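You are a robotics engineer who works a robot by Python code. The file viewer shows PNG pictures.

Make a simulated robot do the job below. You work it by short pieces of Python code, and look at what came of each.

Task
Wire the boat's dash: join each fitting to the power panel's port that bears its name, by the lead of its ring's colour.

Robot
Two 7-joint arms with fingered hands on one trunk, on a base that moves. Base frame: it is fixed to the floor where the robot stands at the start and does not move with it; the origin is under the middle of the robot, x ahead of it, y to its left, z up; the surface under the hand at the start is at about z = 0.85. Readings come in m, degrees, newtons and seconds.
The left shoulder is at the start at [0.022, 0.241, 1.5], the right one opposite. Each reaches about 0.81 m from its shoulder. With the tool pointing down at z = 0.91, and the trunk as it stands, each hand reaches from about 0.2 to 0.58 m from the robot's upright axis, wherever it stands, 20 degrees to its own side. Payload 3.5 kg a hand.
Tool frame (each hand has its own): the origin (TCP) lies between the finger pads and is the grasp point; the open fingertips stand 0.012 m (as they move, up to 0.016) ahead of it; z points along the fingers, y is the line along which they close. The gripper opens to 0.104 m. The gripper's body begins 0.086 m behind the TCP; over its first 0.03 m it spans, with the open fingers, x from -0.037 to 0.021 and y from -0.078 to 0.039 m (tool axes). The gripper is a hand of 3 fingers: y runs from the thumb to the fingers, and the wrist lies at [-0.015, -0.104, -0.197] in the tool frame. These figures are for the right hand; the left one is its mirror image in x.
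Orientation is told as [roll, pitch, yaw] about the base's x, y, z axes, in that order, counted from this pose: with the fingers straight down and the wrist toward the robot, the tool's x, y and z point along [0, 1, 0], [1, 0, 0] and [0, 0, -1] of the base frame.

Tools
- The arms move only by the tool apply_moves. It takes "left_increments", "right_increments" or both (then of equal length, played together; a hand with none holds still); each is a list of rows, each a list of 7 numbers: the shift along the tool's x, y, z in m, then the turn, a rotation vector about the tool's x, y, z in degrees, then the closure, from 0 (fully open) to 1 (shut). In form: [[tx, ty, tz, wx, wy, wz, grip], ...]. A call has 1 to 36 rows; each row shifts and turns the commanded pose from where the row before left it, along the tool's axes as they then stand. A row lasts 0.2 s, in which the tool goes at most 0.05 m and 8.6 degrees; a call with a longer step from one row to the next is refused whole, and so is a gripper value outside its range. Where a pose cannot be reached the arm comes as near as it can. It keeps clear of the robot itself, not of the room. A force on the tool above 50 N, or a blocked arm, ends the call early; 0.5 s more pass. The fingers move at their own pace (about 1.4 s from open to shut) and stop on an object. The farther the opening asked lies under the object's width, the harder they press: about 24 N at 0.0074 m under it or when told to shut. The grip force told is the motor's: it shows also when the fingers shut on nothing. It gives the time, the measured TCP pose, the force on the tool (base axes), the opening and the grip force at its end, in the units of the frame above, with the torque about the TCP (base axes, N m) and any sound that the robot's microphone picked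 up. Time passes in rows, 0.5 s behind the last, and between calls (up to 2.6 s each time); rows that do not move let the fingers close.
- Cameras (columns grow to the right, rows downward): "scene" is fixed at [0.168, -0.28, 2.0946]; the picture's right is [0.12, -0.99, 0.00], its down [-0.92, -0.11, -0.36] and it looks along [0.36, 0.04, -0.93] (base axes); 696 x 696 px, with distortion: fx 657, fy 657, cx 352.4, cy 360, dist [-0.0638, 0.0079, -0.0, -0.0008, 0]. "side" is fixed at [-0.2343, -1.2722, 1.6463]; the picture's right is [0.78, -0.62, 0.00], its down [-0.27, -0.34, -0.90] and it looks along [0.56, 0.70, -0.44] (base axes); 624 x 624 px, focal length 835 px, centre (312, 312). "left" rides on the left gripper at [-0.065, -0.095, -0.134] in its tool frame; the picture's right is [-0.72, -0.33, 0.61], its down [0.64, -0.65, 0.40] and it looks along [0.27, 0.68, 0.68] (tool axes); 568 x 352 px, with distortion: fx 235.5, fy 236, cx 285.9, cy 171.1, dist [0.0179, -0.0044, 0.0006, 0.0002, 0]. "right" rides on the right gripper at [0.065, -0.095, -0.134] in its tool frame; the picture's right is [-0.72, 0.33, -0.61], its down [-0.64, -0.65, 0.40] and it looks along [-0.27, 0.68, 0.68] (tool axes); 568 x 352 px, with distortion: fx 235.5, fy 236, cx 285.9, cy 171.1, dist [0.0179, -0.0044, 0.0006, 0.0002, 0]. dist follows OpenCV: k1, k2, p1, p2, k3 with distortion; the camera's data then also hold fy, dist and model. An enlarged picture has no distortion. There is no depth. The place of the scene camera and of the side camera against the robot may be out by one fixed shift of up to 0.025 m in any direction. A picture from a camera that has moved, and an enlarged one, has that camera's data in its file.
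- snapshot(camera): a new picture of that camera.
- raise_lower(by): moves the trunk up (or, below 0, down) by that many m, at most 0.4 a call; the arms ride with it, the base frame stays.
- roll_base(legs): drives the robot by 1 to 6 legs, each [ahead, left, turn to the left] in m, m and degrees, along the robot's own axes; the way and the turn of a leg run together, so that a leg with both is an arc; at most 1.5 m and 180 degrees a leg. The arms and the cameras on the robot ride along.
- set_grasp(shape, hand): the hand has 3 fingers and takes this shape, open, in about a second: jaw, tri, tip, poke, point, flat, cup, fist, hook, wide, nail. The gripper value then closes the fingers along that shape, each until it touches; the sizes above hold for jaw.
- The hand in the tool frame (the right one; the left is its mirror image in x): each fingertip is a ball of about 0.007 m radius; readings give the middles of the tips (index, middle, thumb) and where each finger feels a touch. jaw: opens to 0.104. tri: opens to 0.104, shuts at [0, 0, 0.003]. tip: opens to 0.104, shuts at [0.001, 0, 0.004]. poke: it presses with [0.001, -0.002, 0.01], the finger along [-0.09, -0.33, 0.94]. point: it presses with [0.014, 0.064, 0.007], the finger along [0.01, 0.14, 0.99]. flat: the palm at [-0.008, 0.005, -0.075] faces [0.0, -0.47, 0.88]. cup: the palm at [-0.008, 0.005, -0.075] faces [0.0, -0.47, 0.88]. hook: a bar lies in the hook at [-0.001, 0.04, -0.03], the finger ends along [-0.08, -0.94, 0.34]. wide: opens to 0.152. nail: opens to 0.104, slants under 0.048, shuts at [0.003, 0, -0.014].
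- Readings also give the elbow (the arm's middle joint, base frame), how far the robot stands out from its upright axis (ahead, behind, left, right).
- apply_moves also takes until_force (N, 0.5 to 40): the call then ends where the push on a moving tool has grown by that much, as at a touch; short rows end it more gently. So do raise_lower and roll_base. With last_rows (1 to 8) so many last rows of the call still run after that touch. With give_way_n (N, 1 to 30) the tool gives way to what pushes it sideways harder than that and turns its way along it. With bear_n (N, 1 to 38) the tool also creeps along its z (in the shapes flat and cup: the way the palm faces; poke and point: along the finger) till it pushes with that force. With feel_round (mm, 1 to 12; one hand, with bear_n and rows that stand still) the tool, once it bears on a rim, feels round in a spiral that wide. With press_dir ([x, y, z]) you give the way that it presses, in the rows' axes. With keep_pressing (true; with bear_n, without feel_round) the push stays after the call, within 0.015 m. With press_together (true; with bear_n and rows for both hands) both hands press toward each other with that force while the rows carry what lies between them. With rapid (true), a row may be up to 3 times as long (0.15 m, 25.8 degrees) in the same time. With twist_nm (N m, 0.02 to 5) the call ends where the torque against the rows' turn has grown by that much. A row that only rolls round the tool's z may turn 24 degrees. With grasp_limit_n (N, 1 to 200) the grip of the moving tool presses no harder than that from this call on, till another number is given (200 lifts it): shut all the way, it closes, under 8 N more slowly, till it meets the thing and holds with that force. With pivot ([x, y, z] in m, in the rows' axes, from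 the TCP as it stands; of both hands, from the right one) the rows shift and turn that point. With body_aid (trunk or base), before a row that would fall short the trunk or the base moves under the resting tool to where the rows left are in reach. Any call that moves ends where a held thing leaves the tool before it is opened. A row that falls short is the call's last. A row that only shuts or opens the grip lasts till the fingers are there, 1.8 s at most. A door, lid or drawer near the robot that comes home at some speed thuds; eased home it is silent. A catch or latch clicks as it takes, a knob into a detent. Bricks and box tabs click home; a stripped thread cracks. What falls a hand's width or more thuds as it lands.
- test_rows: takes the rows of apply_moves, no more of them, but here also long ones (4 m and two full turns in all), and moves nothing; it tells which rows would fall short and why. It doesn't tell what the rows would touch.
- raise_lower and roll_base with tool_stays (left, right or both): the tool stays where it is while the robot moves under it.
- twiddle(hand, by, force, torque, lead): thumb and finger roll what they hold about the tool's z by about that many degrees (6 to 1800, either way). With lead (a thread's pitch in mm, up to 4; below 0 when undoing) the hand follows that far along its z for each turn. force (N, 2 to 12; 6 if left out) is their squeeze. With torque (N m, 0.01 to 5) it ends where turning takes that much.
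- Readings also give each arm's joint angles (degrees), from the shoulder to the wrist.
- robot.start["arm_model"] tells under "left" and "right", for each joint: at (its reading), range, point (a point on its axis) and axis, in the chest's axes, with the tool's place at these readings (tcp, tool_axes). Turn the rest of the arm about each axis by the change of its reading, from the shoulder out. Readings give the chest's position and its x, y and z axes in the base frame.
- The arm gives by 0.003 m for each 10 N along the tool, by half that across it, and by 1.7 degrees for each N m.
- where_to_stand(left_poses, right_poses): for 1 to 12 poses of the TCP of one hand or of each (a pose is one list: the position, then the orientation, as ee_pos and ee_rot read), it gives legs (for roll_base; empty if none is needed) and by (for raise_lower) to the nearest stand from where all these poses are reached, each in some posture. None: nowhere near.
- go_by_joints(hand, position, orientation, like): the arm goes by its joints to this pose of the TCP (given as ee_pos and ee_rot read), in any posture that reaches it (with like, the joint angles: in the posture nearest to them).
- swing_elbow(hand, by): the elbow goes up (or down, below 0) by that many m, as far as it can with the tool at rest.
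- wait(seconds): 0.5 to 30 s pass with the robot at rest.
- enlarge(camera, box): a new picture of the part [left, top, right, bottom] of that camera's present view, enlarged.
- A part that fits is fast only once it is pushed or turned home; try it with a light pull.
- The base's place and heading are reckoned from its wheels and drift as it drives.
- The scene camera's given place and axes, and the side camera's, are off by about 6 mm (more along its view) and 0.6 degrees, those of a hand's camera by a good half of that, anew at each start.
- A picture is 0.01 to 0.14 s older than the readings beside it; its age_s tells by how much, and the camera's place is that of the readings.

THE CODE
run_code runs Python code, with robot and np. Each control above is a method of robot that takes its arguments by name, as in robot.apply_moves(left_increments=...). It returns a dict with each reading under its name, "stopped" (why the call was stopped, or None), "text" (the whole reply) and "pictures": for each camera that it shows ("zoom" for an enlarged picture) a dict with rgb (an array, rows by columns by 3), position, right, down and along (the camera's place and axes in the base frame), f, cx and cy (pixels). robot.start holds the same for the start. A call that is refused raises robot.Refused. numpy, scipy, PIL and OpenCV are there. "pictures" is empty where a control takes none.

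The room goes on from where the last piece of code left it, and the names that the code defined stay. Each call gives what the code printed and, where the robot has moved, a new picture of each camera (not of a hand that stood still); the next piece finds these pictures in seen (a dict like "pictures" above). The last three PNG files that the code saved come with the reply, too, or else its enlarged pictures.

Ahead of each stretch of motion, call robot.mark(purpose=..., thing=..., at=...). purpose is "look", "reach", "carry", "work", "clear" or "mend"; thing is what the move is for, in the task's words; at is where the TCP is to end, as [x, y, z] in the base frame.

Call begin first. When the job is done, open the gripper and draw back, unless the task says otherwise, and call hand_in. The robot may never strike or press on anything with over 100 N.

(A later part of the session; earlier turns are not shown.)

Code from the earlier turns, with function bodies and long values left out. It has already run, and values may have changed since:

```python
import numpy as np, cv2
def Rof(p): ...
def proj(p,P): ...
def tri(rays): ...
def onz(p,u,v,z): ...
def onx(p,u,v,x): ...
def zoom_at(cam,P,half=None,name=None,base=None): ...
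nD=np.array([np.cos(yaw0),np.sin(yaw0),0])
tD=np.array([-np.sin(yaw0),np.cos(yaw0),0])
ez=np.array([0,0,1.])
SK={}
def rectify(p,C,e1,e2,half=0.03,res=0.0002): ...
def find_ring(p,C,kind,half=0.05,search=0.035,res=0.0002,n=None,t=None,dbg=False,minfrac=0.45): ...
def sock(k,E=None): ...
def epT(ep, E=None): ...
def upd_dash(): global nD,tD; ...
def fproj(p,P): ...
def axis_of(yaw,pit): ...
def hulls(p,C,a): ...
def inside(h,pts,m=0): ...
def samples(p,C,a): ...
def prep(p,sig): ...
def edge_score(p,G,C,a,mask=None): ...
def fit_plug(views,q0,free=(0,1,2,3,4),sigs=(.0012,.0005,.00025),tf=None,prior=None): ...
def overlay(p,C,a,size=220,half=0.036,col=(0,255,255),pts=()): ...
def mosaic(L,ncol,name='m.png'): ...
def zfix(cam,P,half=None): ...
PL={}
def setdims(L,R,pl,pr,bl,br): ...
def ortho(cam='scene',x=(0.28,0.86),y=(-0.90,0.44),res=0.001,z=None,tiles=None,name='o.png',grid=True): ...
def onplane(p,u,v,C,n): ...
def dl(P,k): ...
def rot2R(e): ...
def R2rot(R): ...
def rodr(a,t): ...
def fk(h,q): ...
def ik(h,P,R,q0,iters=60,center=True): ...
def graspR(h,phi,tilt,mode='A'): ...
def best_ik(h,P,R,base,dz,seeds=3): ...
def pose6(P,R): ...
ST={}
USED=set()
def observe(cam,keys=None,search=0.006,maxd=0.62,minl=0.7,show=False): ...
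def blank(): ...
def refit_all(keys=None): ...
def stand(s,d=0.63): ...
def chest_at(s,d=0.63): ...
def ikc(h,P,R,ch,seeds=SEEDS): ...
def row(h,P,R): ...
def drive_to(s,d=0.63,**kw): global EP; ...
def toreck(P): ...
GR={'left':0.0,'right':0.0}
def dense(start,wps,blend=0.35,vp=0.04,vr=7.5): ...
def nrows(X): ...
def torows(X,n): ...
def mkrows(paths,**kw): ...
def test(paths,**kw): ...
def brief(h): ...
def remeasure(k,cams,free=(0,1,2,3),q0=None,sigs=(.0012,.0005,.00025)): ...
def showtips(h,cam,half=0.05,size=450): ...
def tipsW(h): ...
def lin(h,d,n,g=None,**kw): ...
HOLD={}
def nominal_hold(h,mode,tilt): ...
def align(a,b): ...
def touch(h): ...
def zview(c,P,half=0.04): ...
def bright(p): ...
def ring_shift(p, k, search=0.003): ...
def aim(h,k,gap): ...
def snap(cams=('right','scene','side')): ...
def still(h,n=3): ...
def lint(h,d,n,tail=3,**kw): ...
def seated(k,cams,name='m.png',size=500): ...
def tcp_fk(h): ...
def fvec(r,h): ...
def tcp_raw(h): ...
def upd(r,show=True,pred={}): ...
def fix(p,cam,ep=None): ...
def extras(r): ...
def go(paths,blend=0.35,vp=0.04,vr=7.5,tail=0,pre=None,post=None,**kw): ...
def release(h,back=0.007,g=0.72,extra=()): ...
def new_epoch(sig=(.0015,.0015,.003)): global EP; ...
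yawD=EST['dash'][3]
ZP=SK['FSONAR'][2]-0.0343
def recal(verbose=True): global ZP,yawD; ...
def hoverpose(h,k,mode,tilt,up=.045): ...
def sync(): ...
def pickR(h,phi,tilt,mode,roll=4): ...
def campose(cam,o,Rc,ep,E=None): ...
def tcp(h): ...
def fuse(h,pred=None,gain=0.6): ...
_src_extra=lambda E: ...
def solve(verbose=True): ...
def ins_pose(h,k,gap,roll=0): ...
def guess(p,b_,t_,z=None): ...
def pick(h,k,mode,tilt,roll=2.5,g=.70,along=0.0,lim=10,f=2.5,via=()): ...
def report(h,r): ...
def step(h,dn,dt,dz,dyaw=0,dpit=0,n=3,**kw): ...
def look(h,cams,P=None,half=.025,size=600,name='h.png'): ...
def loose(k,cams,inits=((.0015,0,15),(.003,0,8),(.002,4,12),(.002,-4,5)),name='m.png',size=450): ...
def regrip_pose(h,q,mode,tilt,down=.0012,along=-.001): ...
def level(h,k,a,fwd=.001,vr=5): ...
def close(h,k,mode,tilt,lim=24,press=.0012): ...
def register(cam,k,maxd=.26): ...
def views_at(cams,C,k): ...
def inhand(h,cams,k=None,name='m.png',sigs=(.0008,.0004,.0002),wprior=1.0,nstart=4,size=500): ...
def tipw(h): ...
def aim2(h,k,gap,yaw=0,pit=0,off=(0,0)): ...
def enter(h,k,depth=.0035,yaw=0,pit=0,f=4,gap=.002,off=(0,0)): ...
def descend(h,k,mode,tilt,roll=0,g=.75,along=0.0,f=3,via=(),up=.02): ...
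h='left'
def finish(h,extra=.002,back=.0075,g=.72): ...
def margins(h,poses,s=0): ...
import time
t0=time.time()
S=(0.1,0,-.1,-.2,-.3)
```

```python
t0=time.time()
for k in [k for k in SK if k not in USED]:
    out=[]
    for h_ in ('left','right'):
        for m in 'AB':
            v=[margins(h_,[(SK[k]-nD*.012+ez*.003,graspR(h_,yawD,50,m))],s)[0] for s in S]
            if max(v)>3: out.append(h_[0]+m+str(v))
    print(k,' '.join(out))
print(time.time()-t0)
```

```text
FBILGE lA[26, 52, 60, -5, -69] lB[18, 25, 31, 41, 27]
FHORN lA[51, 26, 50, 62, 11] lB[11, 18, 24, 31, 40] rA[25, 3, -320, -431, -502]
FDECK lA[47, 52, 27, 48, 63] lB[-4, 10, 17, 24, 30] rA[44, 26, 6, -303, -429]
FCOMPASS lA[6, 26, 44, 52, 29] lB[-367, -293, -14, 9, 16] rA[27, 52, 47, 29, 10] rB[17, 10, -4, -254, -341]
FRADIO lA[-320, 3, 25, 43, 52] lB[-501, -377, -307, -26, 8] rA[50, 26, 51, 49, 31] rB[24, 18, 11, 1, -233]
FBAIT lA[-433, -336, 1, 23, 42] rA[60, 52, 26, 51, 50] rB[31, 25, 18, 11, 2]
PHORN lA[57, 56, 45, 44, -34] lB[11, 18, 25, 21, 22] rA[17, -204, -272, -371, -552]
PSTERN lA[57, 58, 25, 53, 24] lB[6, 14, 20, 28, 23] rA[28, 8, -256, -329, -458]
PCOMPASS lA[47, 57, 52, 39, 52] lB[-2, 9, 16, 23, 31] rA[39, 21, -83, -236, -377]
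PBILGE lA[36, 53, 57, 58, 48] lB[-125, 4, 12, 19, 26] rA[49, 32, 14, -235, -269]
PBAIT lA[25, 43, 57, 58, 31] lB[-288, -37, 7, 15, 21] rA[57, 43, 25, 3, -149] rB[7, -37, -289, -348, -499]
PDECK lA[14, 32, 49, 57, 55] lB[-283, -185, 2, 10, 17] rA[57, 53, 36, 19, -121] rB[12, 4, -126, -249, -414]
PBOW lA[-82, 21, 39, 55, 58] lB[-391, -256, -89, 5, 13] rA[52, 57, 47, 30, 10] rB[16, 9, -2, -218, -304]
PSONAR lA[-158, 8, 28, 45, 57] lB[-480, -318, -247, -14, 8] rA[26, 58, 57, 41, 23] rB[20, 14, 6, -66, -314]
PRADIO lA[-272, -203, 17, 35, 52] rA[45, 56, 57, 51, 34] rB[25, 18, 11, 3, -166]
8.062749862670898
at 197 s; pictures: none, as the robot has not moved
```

```python
PL['blue1']=remeasure('blue1',['right','side','scene'],q0=np.r_[.6298,-.5999,.8575,np.radians(-87),0])[0]
TL=50
P,R=tcp('left'); hp=hoverpose('left','yellow2','A',TL,up=.075)
lpath=[(P-nD*.012+ez*.035,R,.72),(P-nD*.05+ez*.07+tD*.04,graspR('left',np.radians(-20),TL,'A'),.72),(hp[0]+[0,.02,0],hp[1],.75)]
q=PL['blue1']; Rr=pickR('right',q[3],TL,'A',0); G=np.r_[q[:2],ZP]-axis_of(q[3],0)*.001-Rr@np.array([0,-.0006,.003])
Pr,R0r=tcp('right')
test({'left':lpath})
robot.mark(purpose='clear',thing='purple plug in the SONAR fitting; on to the yellow lead',at=toreck(lpath[-1][0]))
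r=go({'left':lpath})
robot.mark(purpose='reach',thing='blue plug, gripped lower',at=toreck(G))
r=upd(robot.apply_moves(right_increments=[[0,0,0,0,0,0,.78]]),False); GR['right']=.78
r=go({'right':[(G+ez*.0055,Rr,.76)]},vr=5)
P,R=tcp('right'); d=G-ez*.005-P; n=8; dh=d*[1,1,0]; dv=d*[0,0,1]
r=upd(robot.apply_moves(right_increments=[[*map(float,R.T@(dv/n+(dh if i==0 else 0))),0,0,0,.76] for i in range(n)],until_force=3),False); extras(r); brief('right')
print(ST['right_fingertips'])
snap(('right','side','scene'))
mosaic([showtips('right',c,half=.04) for c in ('right','side','scene')],3)
```

```text
blue1 ['right', 'side', 'scene'] [ 0.6287 -0.5997  0.8573] [-87.8   0. ] score 0.19 moved mm [-1.1  0.2 -0.2]
14 rows: every row is in reach | left fingertips at the last pose, as now bent (base frame): [[0.583, 0.033, 0.932], [0.607, 0.07, 0.973], [0.627, 0.037, 0.932]]
  >> right_touch: [[0.0024, 0.007, 0.0037], -, [0.001, -0.0066, 0.0035]]
left t 200.6 P [0.6039 0.0371 0.934 ] rot [  50.3    0.2 -175.4] F [-0.3, -0.9, -0.1] open 0.0268 grip 0.1 q [69.5, 48.6, -64.6, 63.1, 127.7, -107.3, -170.5] stop: None
   err mm [ 0.8 -0.1  0.1] deg [-0.28 -0.22 -0.18] 14 rows; elbow [0.4273, 0.2356, 1.107]
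right t 203.5 P [ 0.6296 -0.596   0.8642] rot [-49.8   0.    2.3] F [0.0, 0.5, -0.2] open 0.0232 grip 0.1 q [46.6, 44.2, -59.9, 102.9, -4.3, -87.2, 27.0] stop: None
   err mm [ 0.5  0.3 -0.5] deg [0.2  0.01 0.11] 5 rows; elbow [0.3096, -0.6398, 1.023]
  >> right_touch: [-, -, [0.003, -0.0243, 0.0114]] | stopped in row 6 (right hand): the force on the tool changed by as much as was asked; the commanded pose now lies on the row's line, as far along as the tool got
right t 205.1 P [ 0.6296 -0.5973  0.8606] rot [-49.8   0.    2.3] F [0.4, -0.2, 0.2] open 0.024 grip 0.0 q [46.2, 44.2, -60.0, 102.6, -4.7, -86.8, 27.3] stop: stopped in row 6 (right hand): the force on the tool changed by as much as was asked; the commanded pose now lies on the row's line, as far along as the tool got
[[0.0003, 0.0197, 0.0041], [-0.0093, -0.0036, -0.0489], [-0.0004, -0.0208, 0.003]]
at 205 s; pictures: scene, right, left, side, m.png
```

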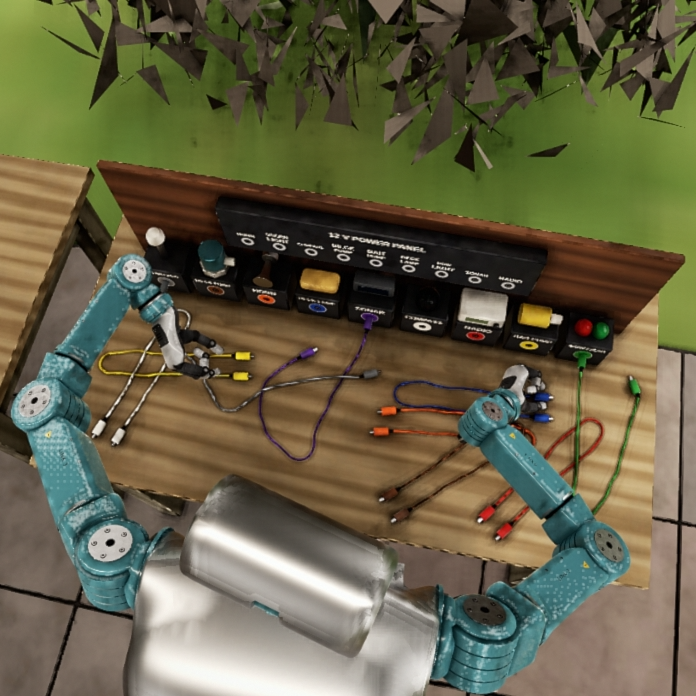

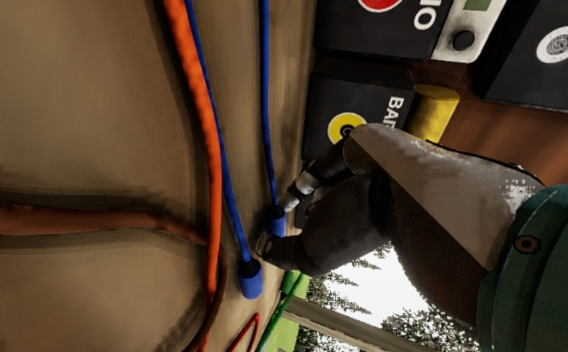

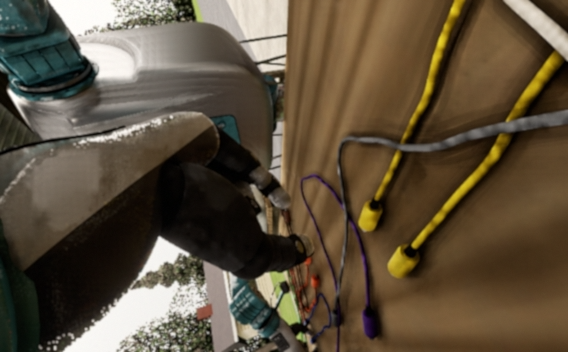

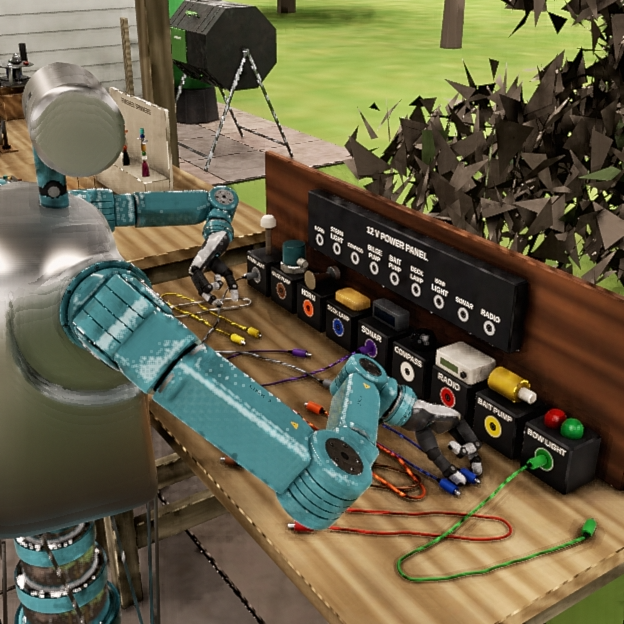

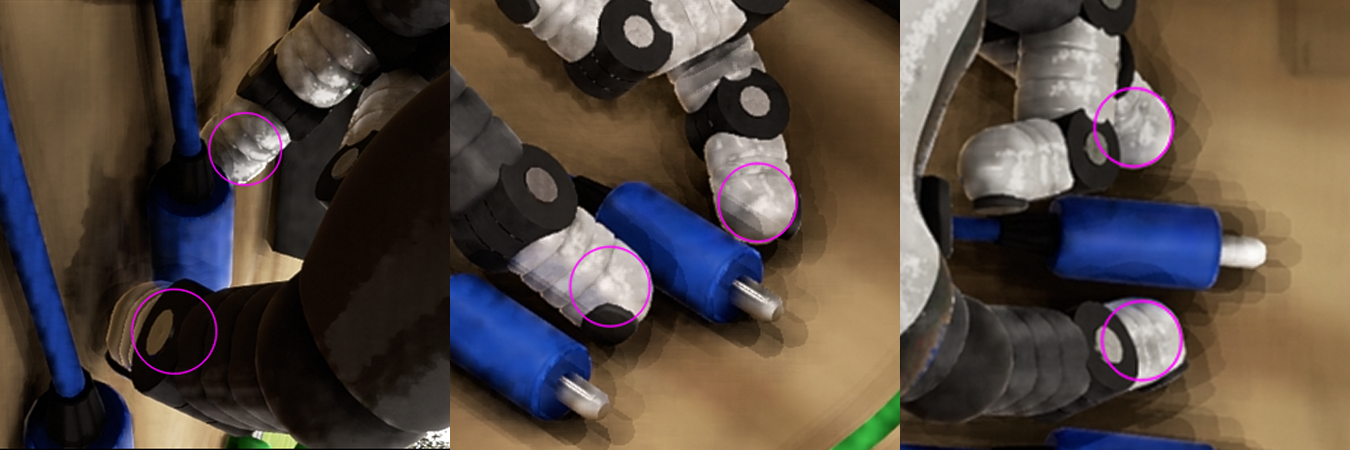

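```python
def grab(h,k,mode,cams,tilt=50,press=.0012):
    r=close(h,k,mode,tilt,lim=24,press=press)
    print(ST[h+'_fingertips'],ST.get(h+'_touch'))
    snap(cams)
    q,o=remeasure(k,cams,free=(0,1,2,3,4)); P,R=tcp(h)
    mosaic([cv2.resize(x,(400,400)) for x in o],len(o))
    print('fit c',np.round(R.T@(q[:3]-P)*1000,1),'below TCP',round((P[2]-q[2])*1000,1)); return q
def sethold(h,q):
    P,R=tcp(h); HOLD[h].update(c=R.T@(q[:3]-P),a=R.T@axis_of(*q[3:]))
h='right'
q=grab(h,'blue1','A',['right','side','scene'])
```

```text
>> left_mean force: [0.11, 0.24, -0.04] | right_mean force: [0.83, -0.17, 2.97] | right_touch: [[0.0012, 0.0096, 0.0047], -, [-0.0001, -0.0071, 0.0019]]
right t 206.4 P [ 0.6298 -0.597   0.8602] rot [-49.9  -0.2   2.3] F [2.1, -0.1, 3.5] open 0.016 grip 24.1 q [46.1, 44.1, -60.0, 102.5, -5.0, -86.6, 27.5] stop: None
c [ 0.5 -1.5  3.8]
[[0.0009, 0.0116, 0.0029], [-0.0083, -0.0034, -0.0568], [0.0001, -0.0107, 0.0003]] [[0.0012, 0.0096, 0.0047], None, [-0.0001, -0.0071, 0.0019]]
blue1 ['right', 'side', 'scene'] [ 0.6303 -0.5989  0.8572] [-90.1   1.6] score 0.22 moved mm [ 1.7  0.7 -0.1]
fit c [1.  0.4 3.4] below TCP 3.0
at 206 s; pictures: scene, right, side, m.png
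```

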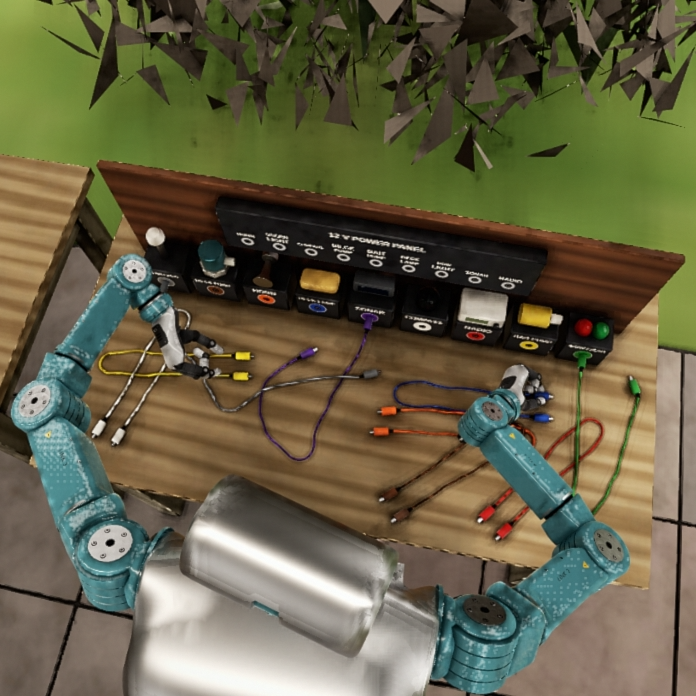

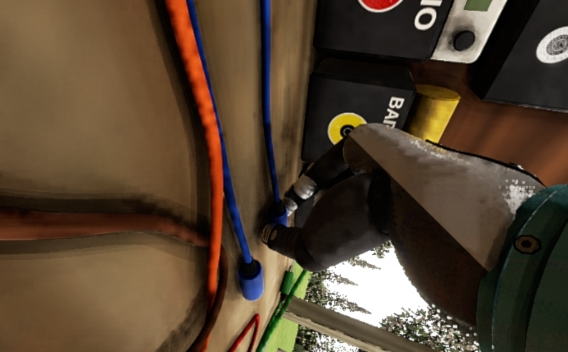

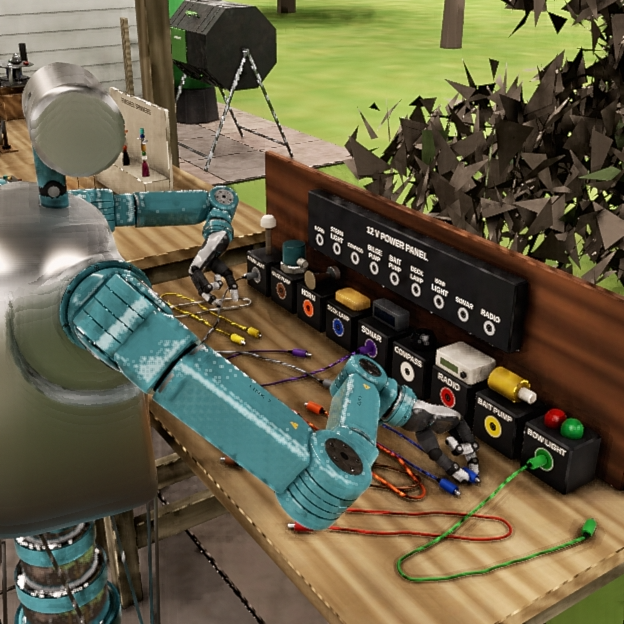

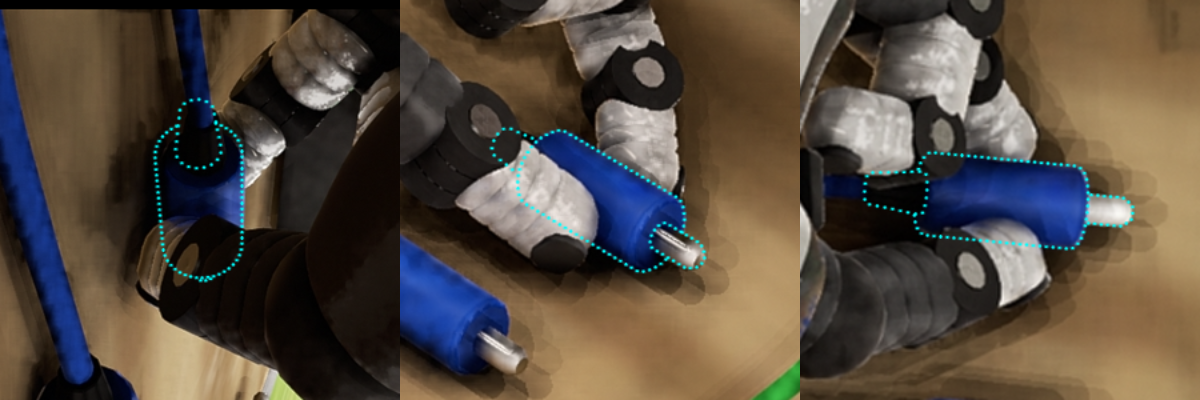

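```python
sethold(h,q); KCUR='FDECK'
Pi,Ri=ins_pose(h,KCUR,.005); P,R=tcp(h)
gR=lambda d:graspR(h,np.radians(d),TL,HOLD[h]['mode'])
path=[(P+ez*.03,R,1.),(np.array([.635,-.55,.96]),gR(-78),1.),(np.array([.66,-.33,.985]),gR(-42),1.),(np.array([.695,-.16,.945]),gR(-10),1.),(Pi-nD*.012+ez*.004,Ri,1.),(Pi,Ri,1.)]
test({h:path},vp=.035)
robot.mark(purpose='carry',thing='blue plug to the DECK LAMP fitting',at=toreck(Pi))
r=go({h:path},vp=.035,vr=6,tail=1)
print(ST[h+'_fingertips'],ST.get(h+'_touch'))
snap((h,'side','scene'))
vs=inhand(h,['side','scene',h],KCUR,nstart=5,size=500,wprior=.5)
```

```text
19 rows: every row is in reach | right fingertips at the last pose, as now bent (base frame): [[0.733, -0.122, 0.89], [0.694, -0.135, 0.936], [0.731, -0.145, 0.892]]
  >> right_touch: [[0.0006, 0.0072, 0.0026], -, [0.0005, -0.0067, 0.0031]]
right t 210.9 P [ 0.7294 -0.1323  0.8921] rot [-48.3   0.1  87.5] F [-0.3, 0.1, -0.9] open 0.0128 grip 10.9 q [68.3, 6.4, -79.2, 74.5, 33.5, -35.2, -29.7] stop: None
   err mm [ 1.3 -0.1 -2.6] deg [-0.14 -0.04 -0.07] 20 rows; elbow [0.4337, -0.4626, 1.0569]
[[0.0009, 0.0116, 0.0029], [-0.0081, -0.0019, -0.059], [0.0025, -0.0118, 0.0022]] [[0.0006, 0.0072, 0.0026], None, [0.0005, -0.0067, 0.0031]]
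 reg right [ 1.8 -1.2  0.4] [('FBILGE', [2.2, -2.1, 0.6], 0.59)]
  0.143 tip-socket (n,t,z) [-1.7 -0.9 -4.4] yaw,pitch off [-2.5 -1.3]
  0.141 tip-socket (n,t,z) [-1.1 -1.3 -4.7] yaw,pitch off [-3.8 -1.4]
  0.135 tip-socket (n,t,z) [-2.1 -0.4 -5.2] yaw,pitch off [ 2.  -4.1]
in hand c mm [0.6 0.4 5.8] below TCP 4.3 tilt 49.6 skew -4.8
at 215 s; pictures: scene, right, side, m.png
```

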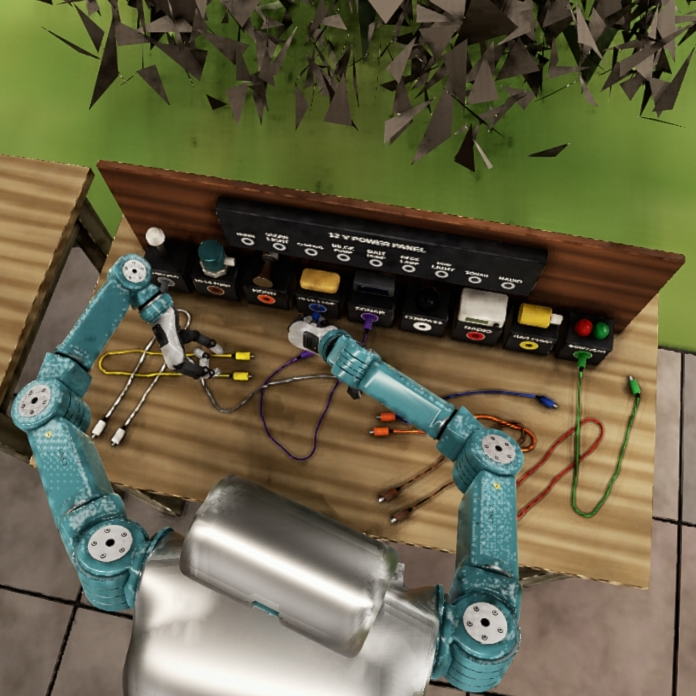

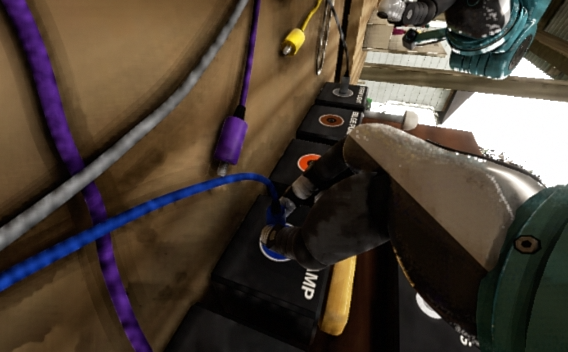

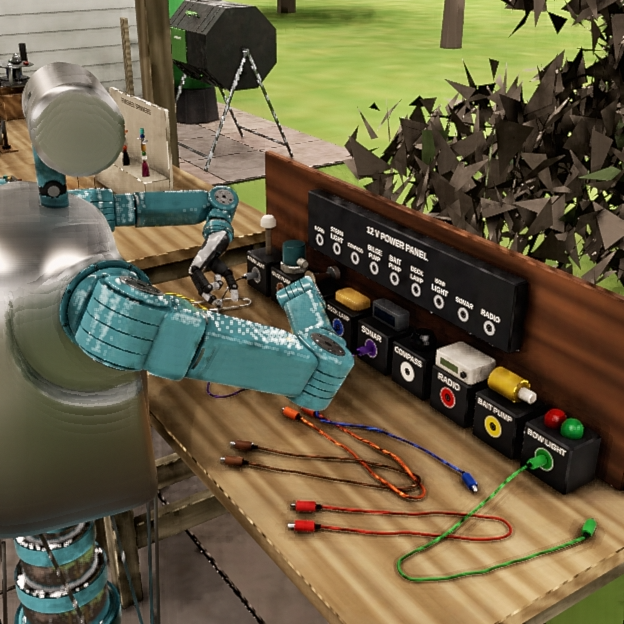

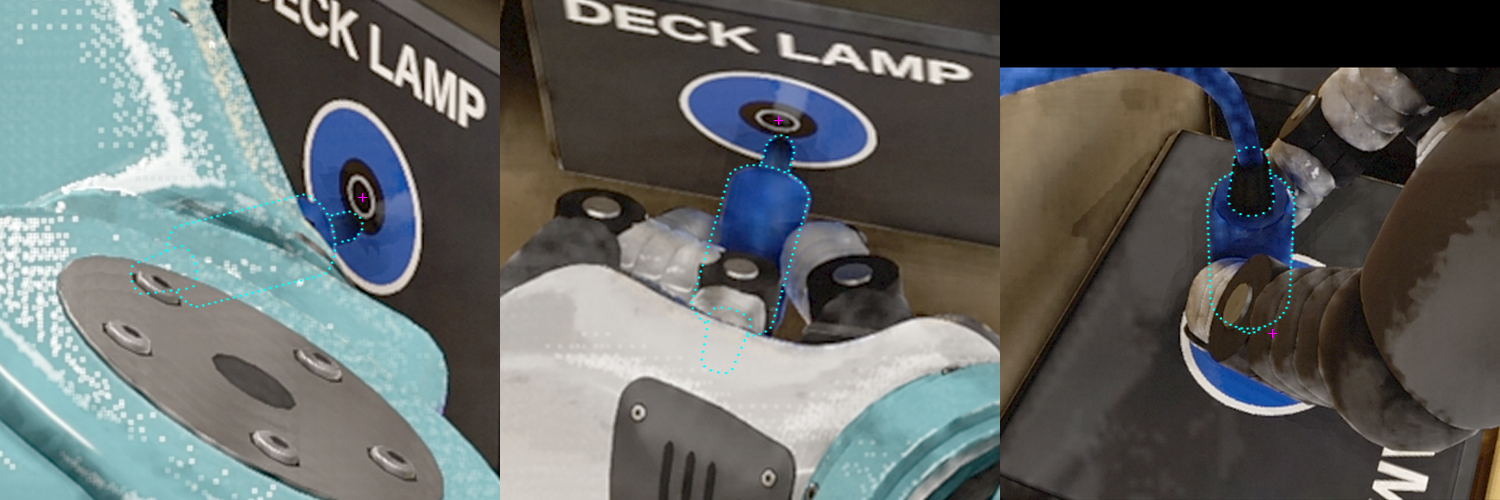

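```python
vs=inhand(h,['side','scene'],KCUR,nstart=4,size=500,wprior=.5,name='a.png')
vs=inhand(h,['side','scene',h],KCUR,nstart=1,size=500,wprior=.5,name='a.png')
```

```text
0.131 tip-socket (n,t,z) [-1.8 -1.1 -4.3] yaw,pitch off [-3.  -1.4]
  0.131 tip-socket (n,t,z) [-1.8 -1.1 -4.3] yaw,pitch off [-3.  -1.4]
  0.130 tip-socket (n,t,z) [-1.8 -1.1 -4.3] yaw,pitch off [-2.8 -1.5]
in hand c mm [0.6 0.4 5.5] below TCP 4.1 tilt 49.8 skew -5.4
 reg right [ 1.8 -1.2  0.4] [('FBILGE', [2.2, -2.1, 0.6], 0.6)]
  0.147 tip-socket (n,t,z) [-1.5 -1.2 -4.2] yaw,pitch off [-2.9 -1.1]
in hand c mm [0.4 0.2 5.8] below TCP 4.1 tilt 49.4 skew -5.2
at 215 s; pictures: a.png
```

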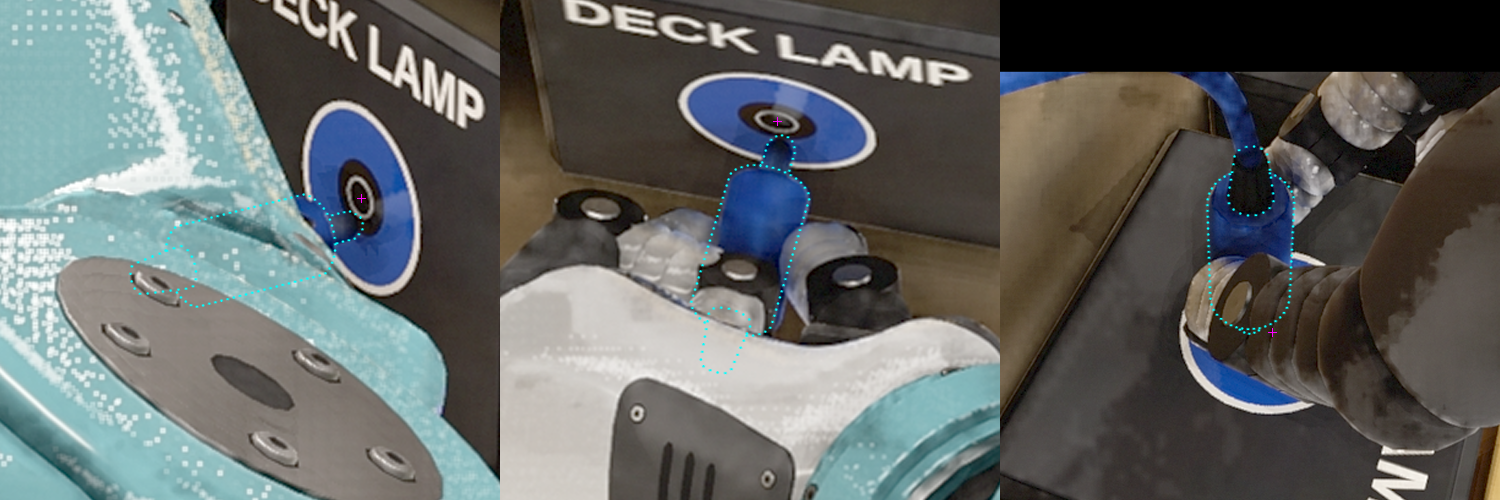

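```python
robot.mark(purpose='work',thing='blue plug into the DECK LAMP fitting',at=toreck(aim2(h,KCUR,-.009)[0]))
r=enter(h,KCUR,.0045,yaw=1.,pit=0,gap=.0017,f=5)
snap((h,'side','scene'))
vs=inhand(h,['side','scene',h],KCUR,nstart=3,size=500,wprior=.5)
```

```text
F n,t,z [-1.66 -0.44  0.22] T [0.01, 0.0, -0.03] TCP [-25.1  -1.7   4. ] rot [-49.2, 0.1, 91.5] grip 20.3 [[0.0014, 0.0076, 0.0031], None, [0.0005, -0.0075, 0.0026]] None []
 reg right [-0.2  0.  -0.5] [('FDECK', [-0.2, 0.0, -0.4], 0.24), ('FHORN', [-0.2, 0.0, -0.5], 0.32), ('FBILGE', [-0.3, 0.1, -0.7], 0.59)]
  0.133 tip-socket (n,t,z) [ 2.8  0.5 -0.2] yaw,pitch off [ 4.5 -0.9]
  0.133 tip-socket (n,t,z) [ 2.9  0.5 -0.2] yaw,pitch off [ 4.5 -0.9]
  0.132 tip-socket (n,t,z) [ 2.8  0.5 -0.5] yaw,pitch off [ 4.6 -1.3]
in hand c mm [-0.3 -0.2  6.3] below TCP 3.9 tilt 50.1 skew -1.8
at 219 s; pictures: scene, right, side, m.png
```

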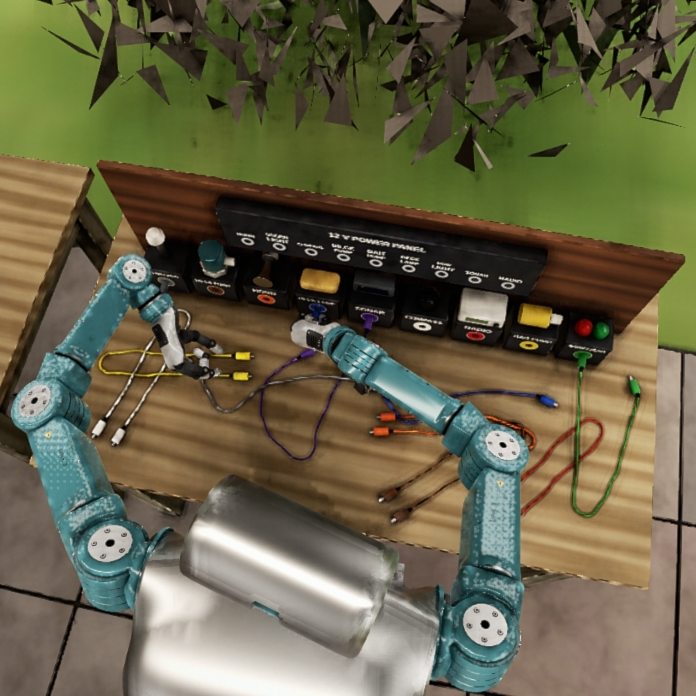

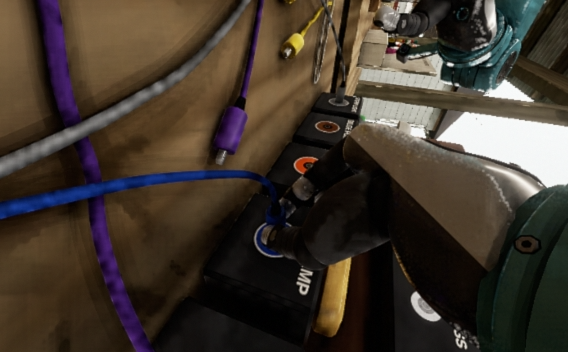

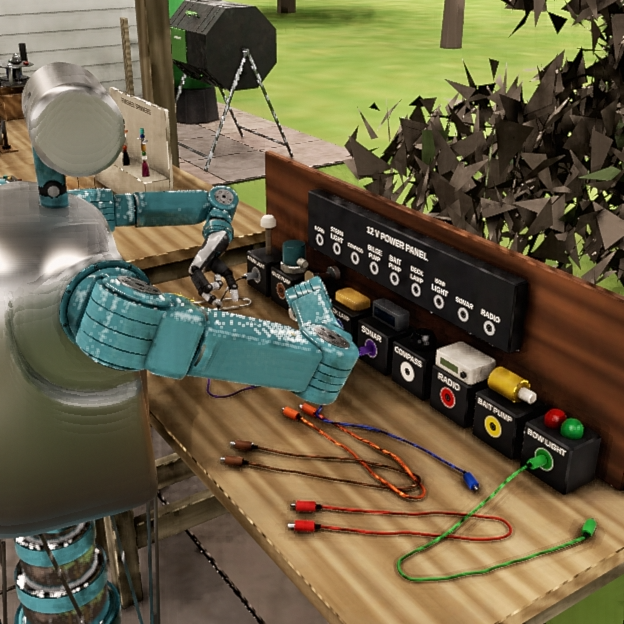

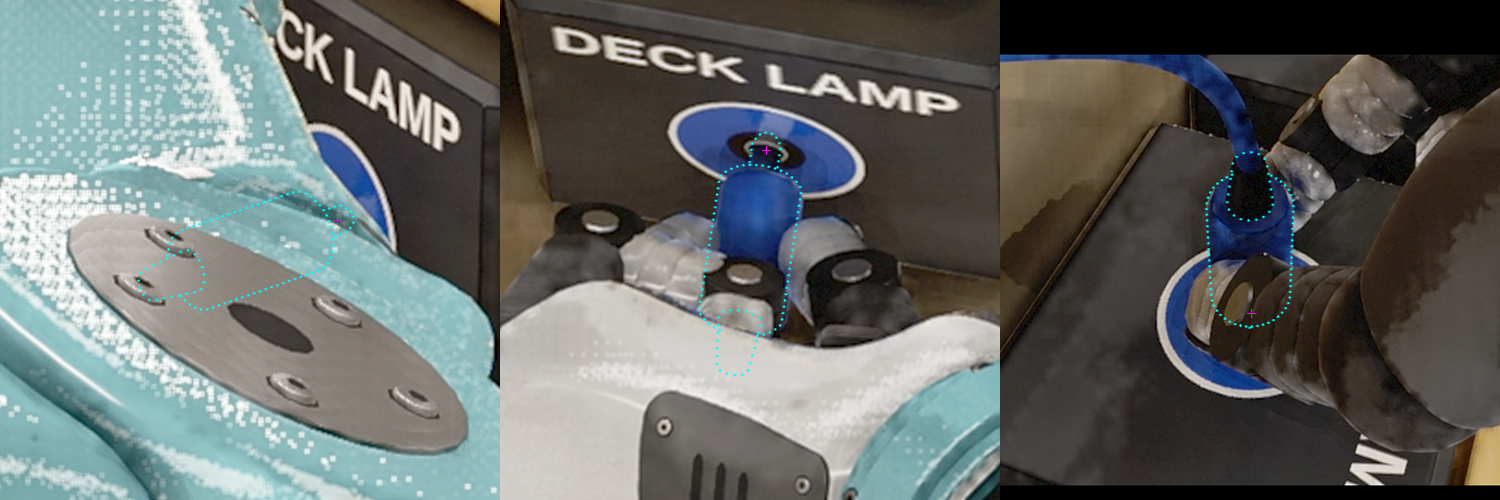

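```python
r=step(h,10,0.7,0,n=8,until_force=13)
snap((h,'side','scene'))
q,o=seated(KCUR,['scene',h])
```

```text
F n,t,z [-10.93  -1.95   0.77] T [0.03, 0.02, 0.01] TCP [-19.6   0.7   5.5] rot [-49.0, 0.0, 91.5] grip 24.0 [[0.0016, 0.0069, 0.0027], None, [0.0022, -0.0074, 0.0032]] None []
 reg right [ 1.8 -1.7  0. ] 0.26
FDECK   0.155 tip-socket (n,t,z) [ 6.5  0.4 -0.1] yaw,pitch off [ 0.9 -1. ]
FDECK   0.155 tip-socket (n,t,z) [6.5 0.4 0. ] yaw,pitch off [ 0.7 -0.8]
FDECK   0.149 tip-socket (n,t,z) [ 8.8 -0.8  0.8] yaw,pitch off [-3.4  1.1]
at 221 s; pictures: scene, right, side, m.png
```

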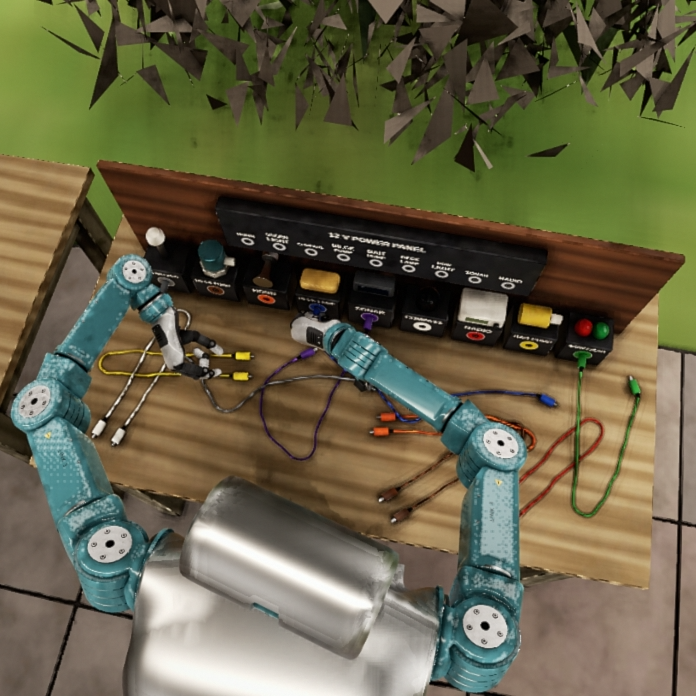

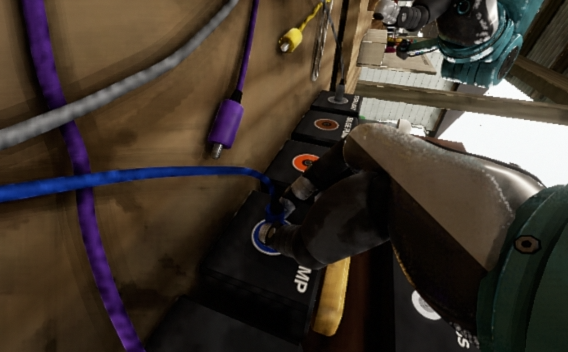

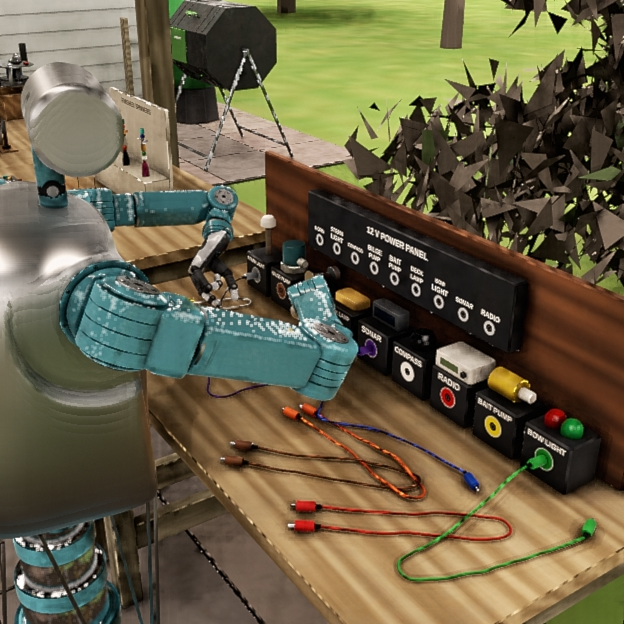

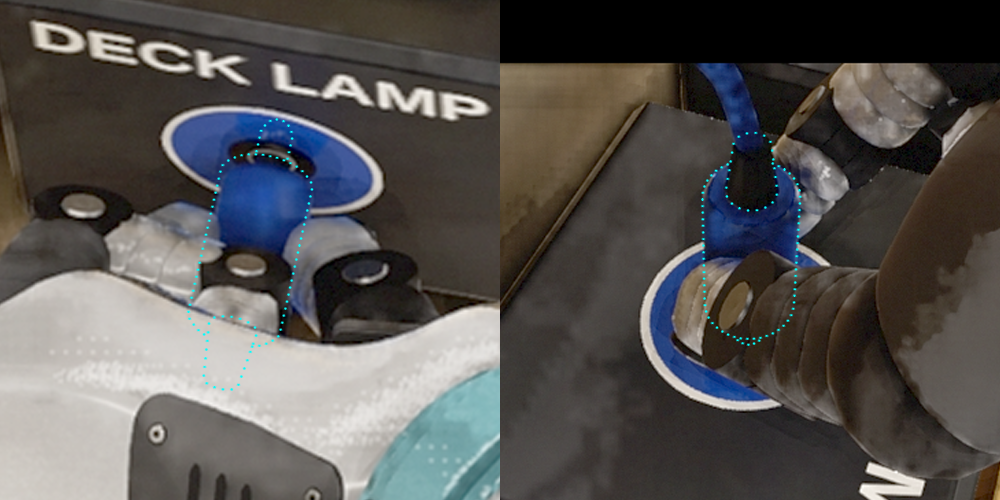

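```python
r=step(h,4,-1.2,0,n=4)
snap((h,'side','scene'))
q,o=seated(KCUR,['scene',h])
```

```text
F n,t,z [-11.77  -0.61   0.21] T [0.02, 0.01, 0.01] TCP [-15.6  -0.2   5.2] rot [-49.0, -0.2, 91.7] grip 23.8 [[0.0015, 0.0066, 0.0033], None, [0.0018, -0.0066, 0.0027]] None ['heard: snap']
 reg right [ 1.1 -0.8  0.7] 0.23
FDECK   0.158 tip-socket (n,t,z) [9.6 0.4 0. ] yaw,pitch off [ 1.9 -1. ]
FDECK   0.139 tip-socket (n,t,z) [ 8.6  0.7 -0.4] yaw,pitch off [ 3.5 -2.1]
FDECK   0.139 tip-socket (n,t,z) [ 8.7  0.8 -0.7] yaw,pitch off [ 3.8 -2.5]
at 222 s; pictures: scene, right, side, m.png
```

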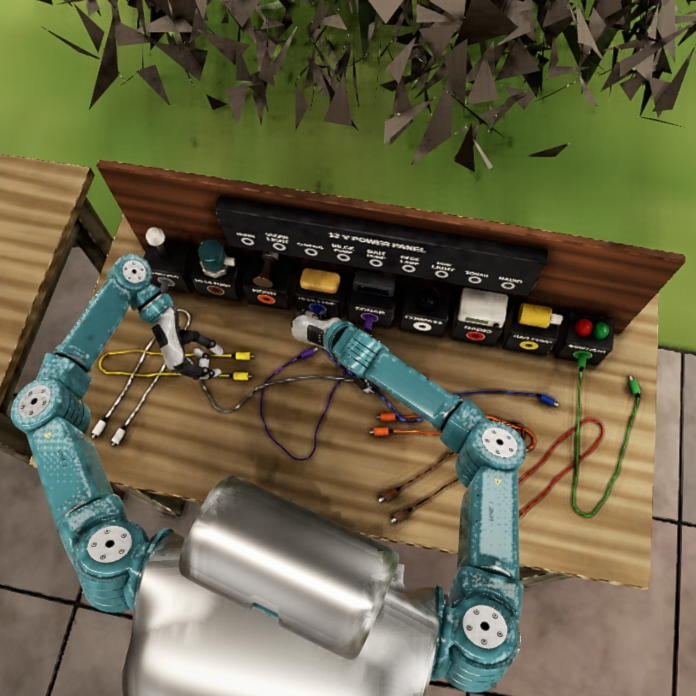

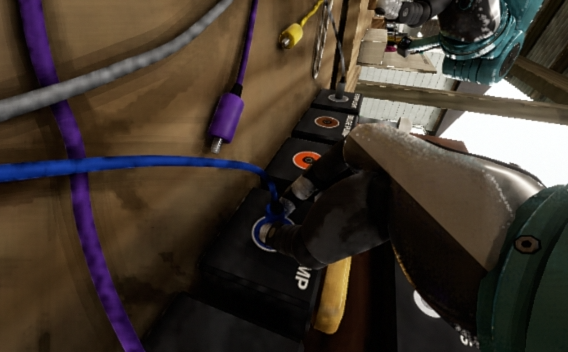

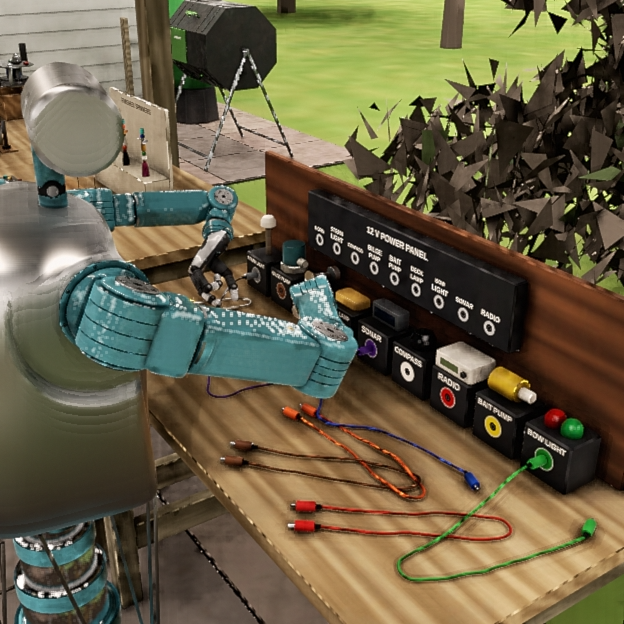

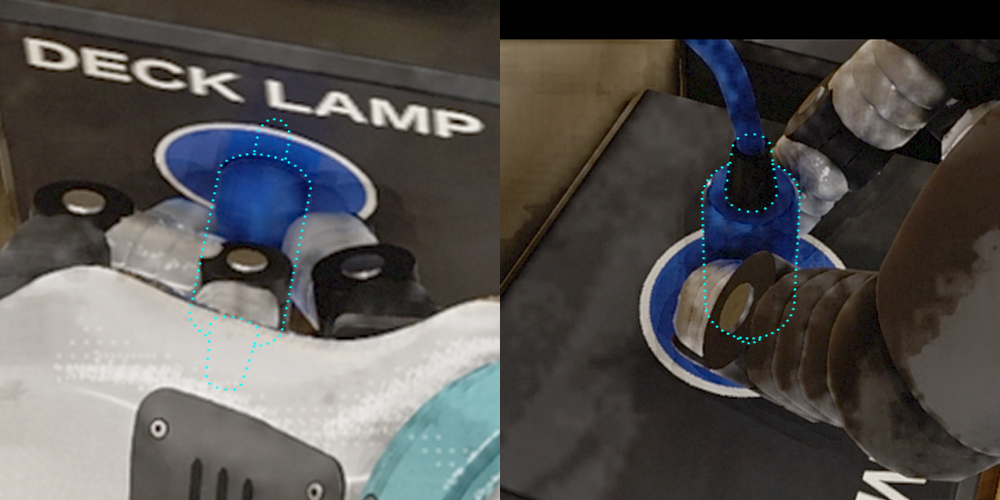

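```python
robot.mark(purpose='clear',thing='blue plug in the DECK LAMP fitting',at=toreck(tcp(h)[0]-nD*.02+ez*.04))
r=finish(h,0,.008); USED.add('FDECK')
snap(('side','scene'))
L=[]
for k in ('red1','red2'):
    q,o=remeasure(k,['side']); q,o=remeasure(k,['side'],free=(0,1,3),q0=np.r_[PL[k][:2],ZP,PL[k][3],0]); PL[k]=q; L+=o
mosaic(L,2)
P,R=tcp(h); hp=hoverpose(h,'red1','B',TL,up=.05)
path=[(P-nD*.012+ez*.035,R,.72),(np.array([.64,-.24,.99]),graspR(h,np.radians(-12),30,'A'),.72),(np.array([.48,-.44,.98]),graspR(h,np.radians(-32),-20,'A'),.75),(hp[0],hp[1],.76)]
test({h:path})
Pi=SK['FRADIO']-nD*.03
gR=lambda d:graspR(h,np.radians(d),TL,'B')
path2=path+[(hp[0]-ez*.046,hp[1],.76),(hp[0]+[.02,-.01,.03],hp[1],1),(np.array([.5,-.5,.99]),gR(85),1),(np.array([.62,-.47,.97]),gR(25),1),(Pi,gR(-5),1),(Pi+nD*.02,gR(-5),1)]
test({h:path2})
```

```text
right t 223.6 P [ 0.7397 -0.135   0.897 ] rot [-49.1   0.2  91.4] F [-0.1, 0.5, 0.5] open 0.03 grip 0.1 q [71.6, 7.2, -82.2, 71.5, 43.0, -29.6, -37.5] stop: None
red1 ['side'] [ 0.3881 -0.4969  0.8548] [139.2   0. ] score 0.48 moved mm [ 2.2  2.1 -4. ]
red1 ['side'] [ 0.3861 -0.4994  0.8573] [139.2   0. ] score 0.52 moved mm [ 0.2 -0.4  0. ]
red2 ['side'] [ 0.3584 -0.5308  0.8557] [139.3   0. ] score 0.53 moved mm [ 1.3  1.6 -3.5]
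red2 ['side'] [ 0.3572 -0.5324  0.8573] [139.3   0. ] score 0.54 moved mm [0.1 0.  0. ]
18 rows: every row is in reach | right fingertips at the last pose, as now bent (base frame): [[0.41, -0.49, 0.902], [0.428, -0.541, 0.93], [0.381, -0.523, 0.904]]
41 rows: every row is in reach | right fingertips at the last pose, as now bent (base frame): [[0.724, -0.479, 0.887], [0.679, -0.448, 0.915], [0.728, -0.435, 0.889]]
at 224 s; pictures: scene, right, side, m.png
```

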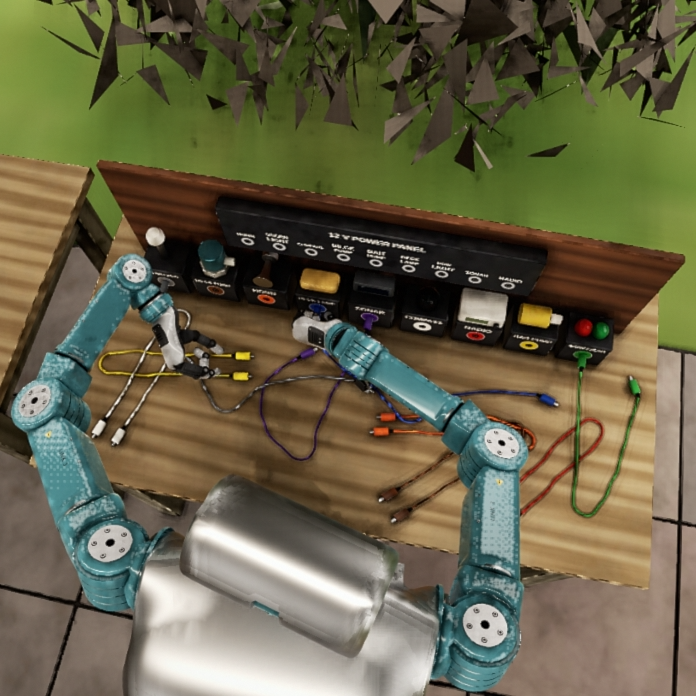

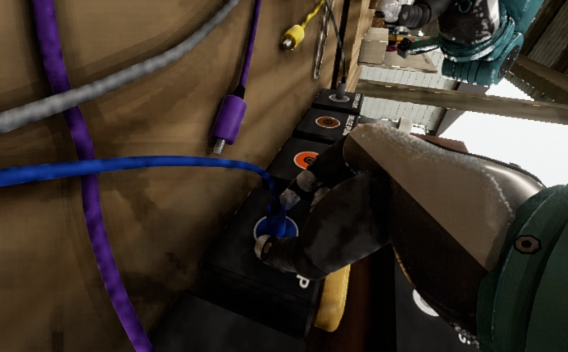

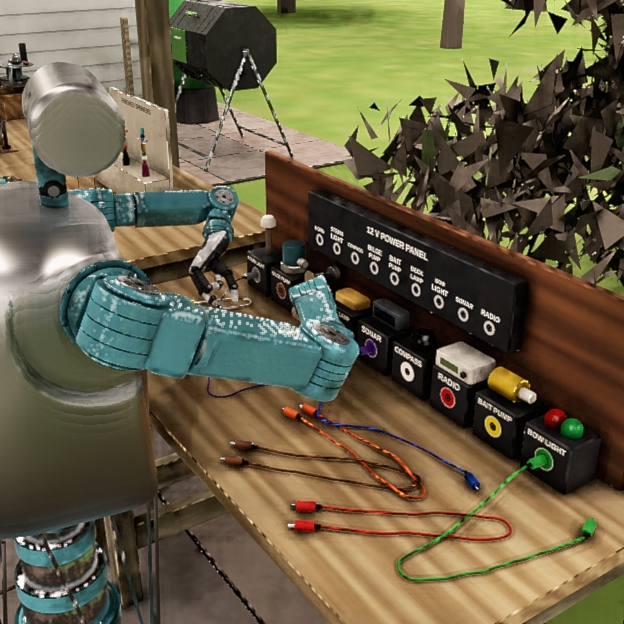

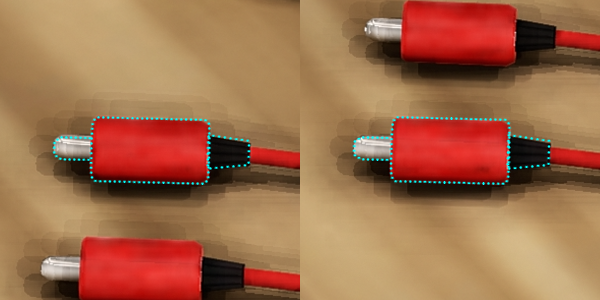

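```python
robot.mark(purpose='reach',thing='red lead, first plug',at=toreck(np.r_[PL['red1'][:2],.861]))
r=go({h:path})
snap((h,'side','scene'))
q,o=remeasure('red1',[h,'side','scene']); q1,_=remeasure('red1',[h],free=(0,1,3)); q2,_=remeasure('red1',['side'],free=(0,1,3))
mosaic([cv2.resize(x,(400,400)) for x in o],3)
```

```text
right t 227.7 P [ 0.395  -0.5078  0.9061] rot [49.9 -0.2 48.9] F [-0.4, 0.3, 0.0] open 0.0271 grip 0.0 q [40.3, 78.8, -58.8, 97.8, 140.1, -70.3, -43.3] stop: None
   err mm [-0.3 -0.5 -1.3] deg [ 0.09 -0.21 -0.29] 18 rows; elbow [0.1987, -0.7279, 1.1369]
red1 ['right', 'side', 'scene'] [ 0.3867 -0.4998  0.854 ] [137.8   0. ] score 0.27 moved mm [ 0.6 -0.4 -3.4]
red1 ['right'] [ 0.388  -0.4995  0.8573] [139.   0.] score 0.1 moved mm [ 1.9 -0.1  0. ]
red1 ['side'] [ 0.3846 -0.4994  0.8573] [143.3   0. ] score 0.13 moved mm [-1.5  0.   0. ]
at 228 s; pictures: scene, right, side, m.png
```

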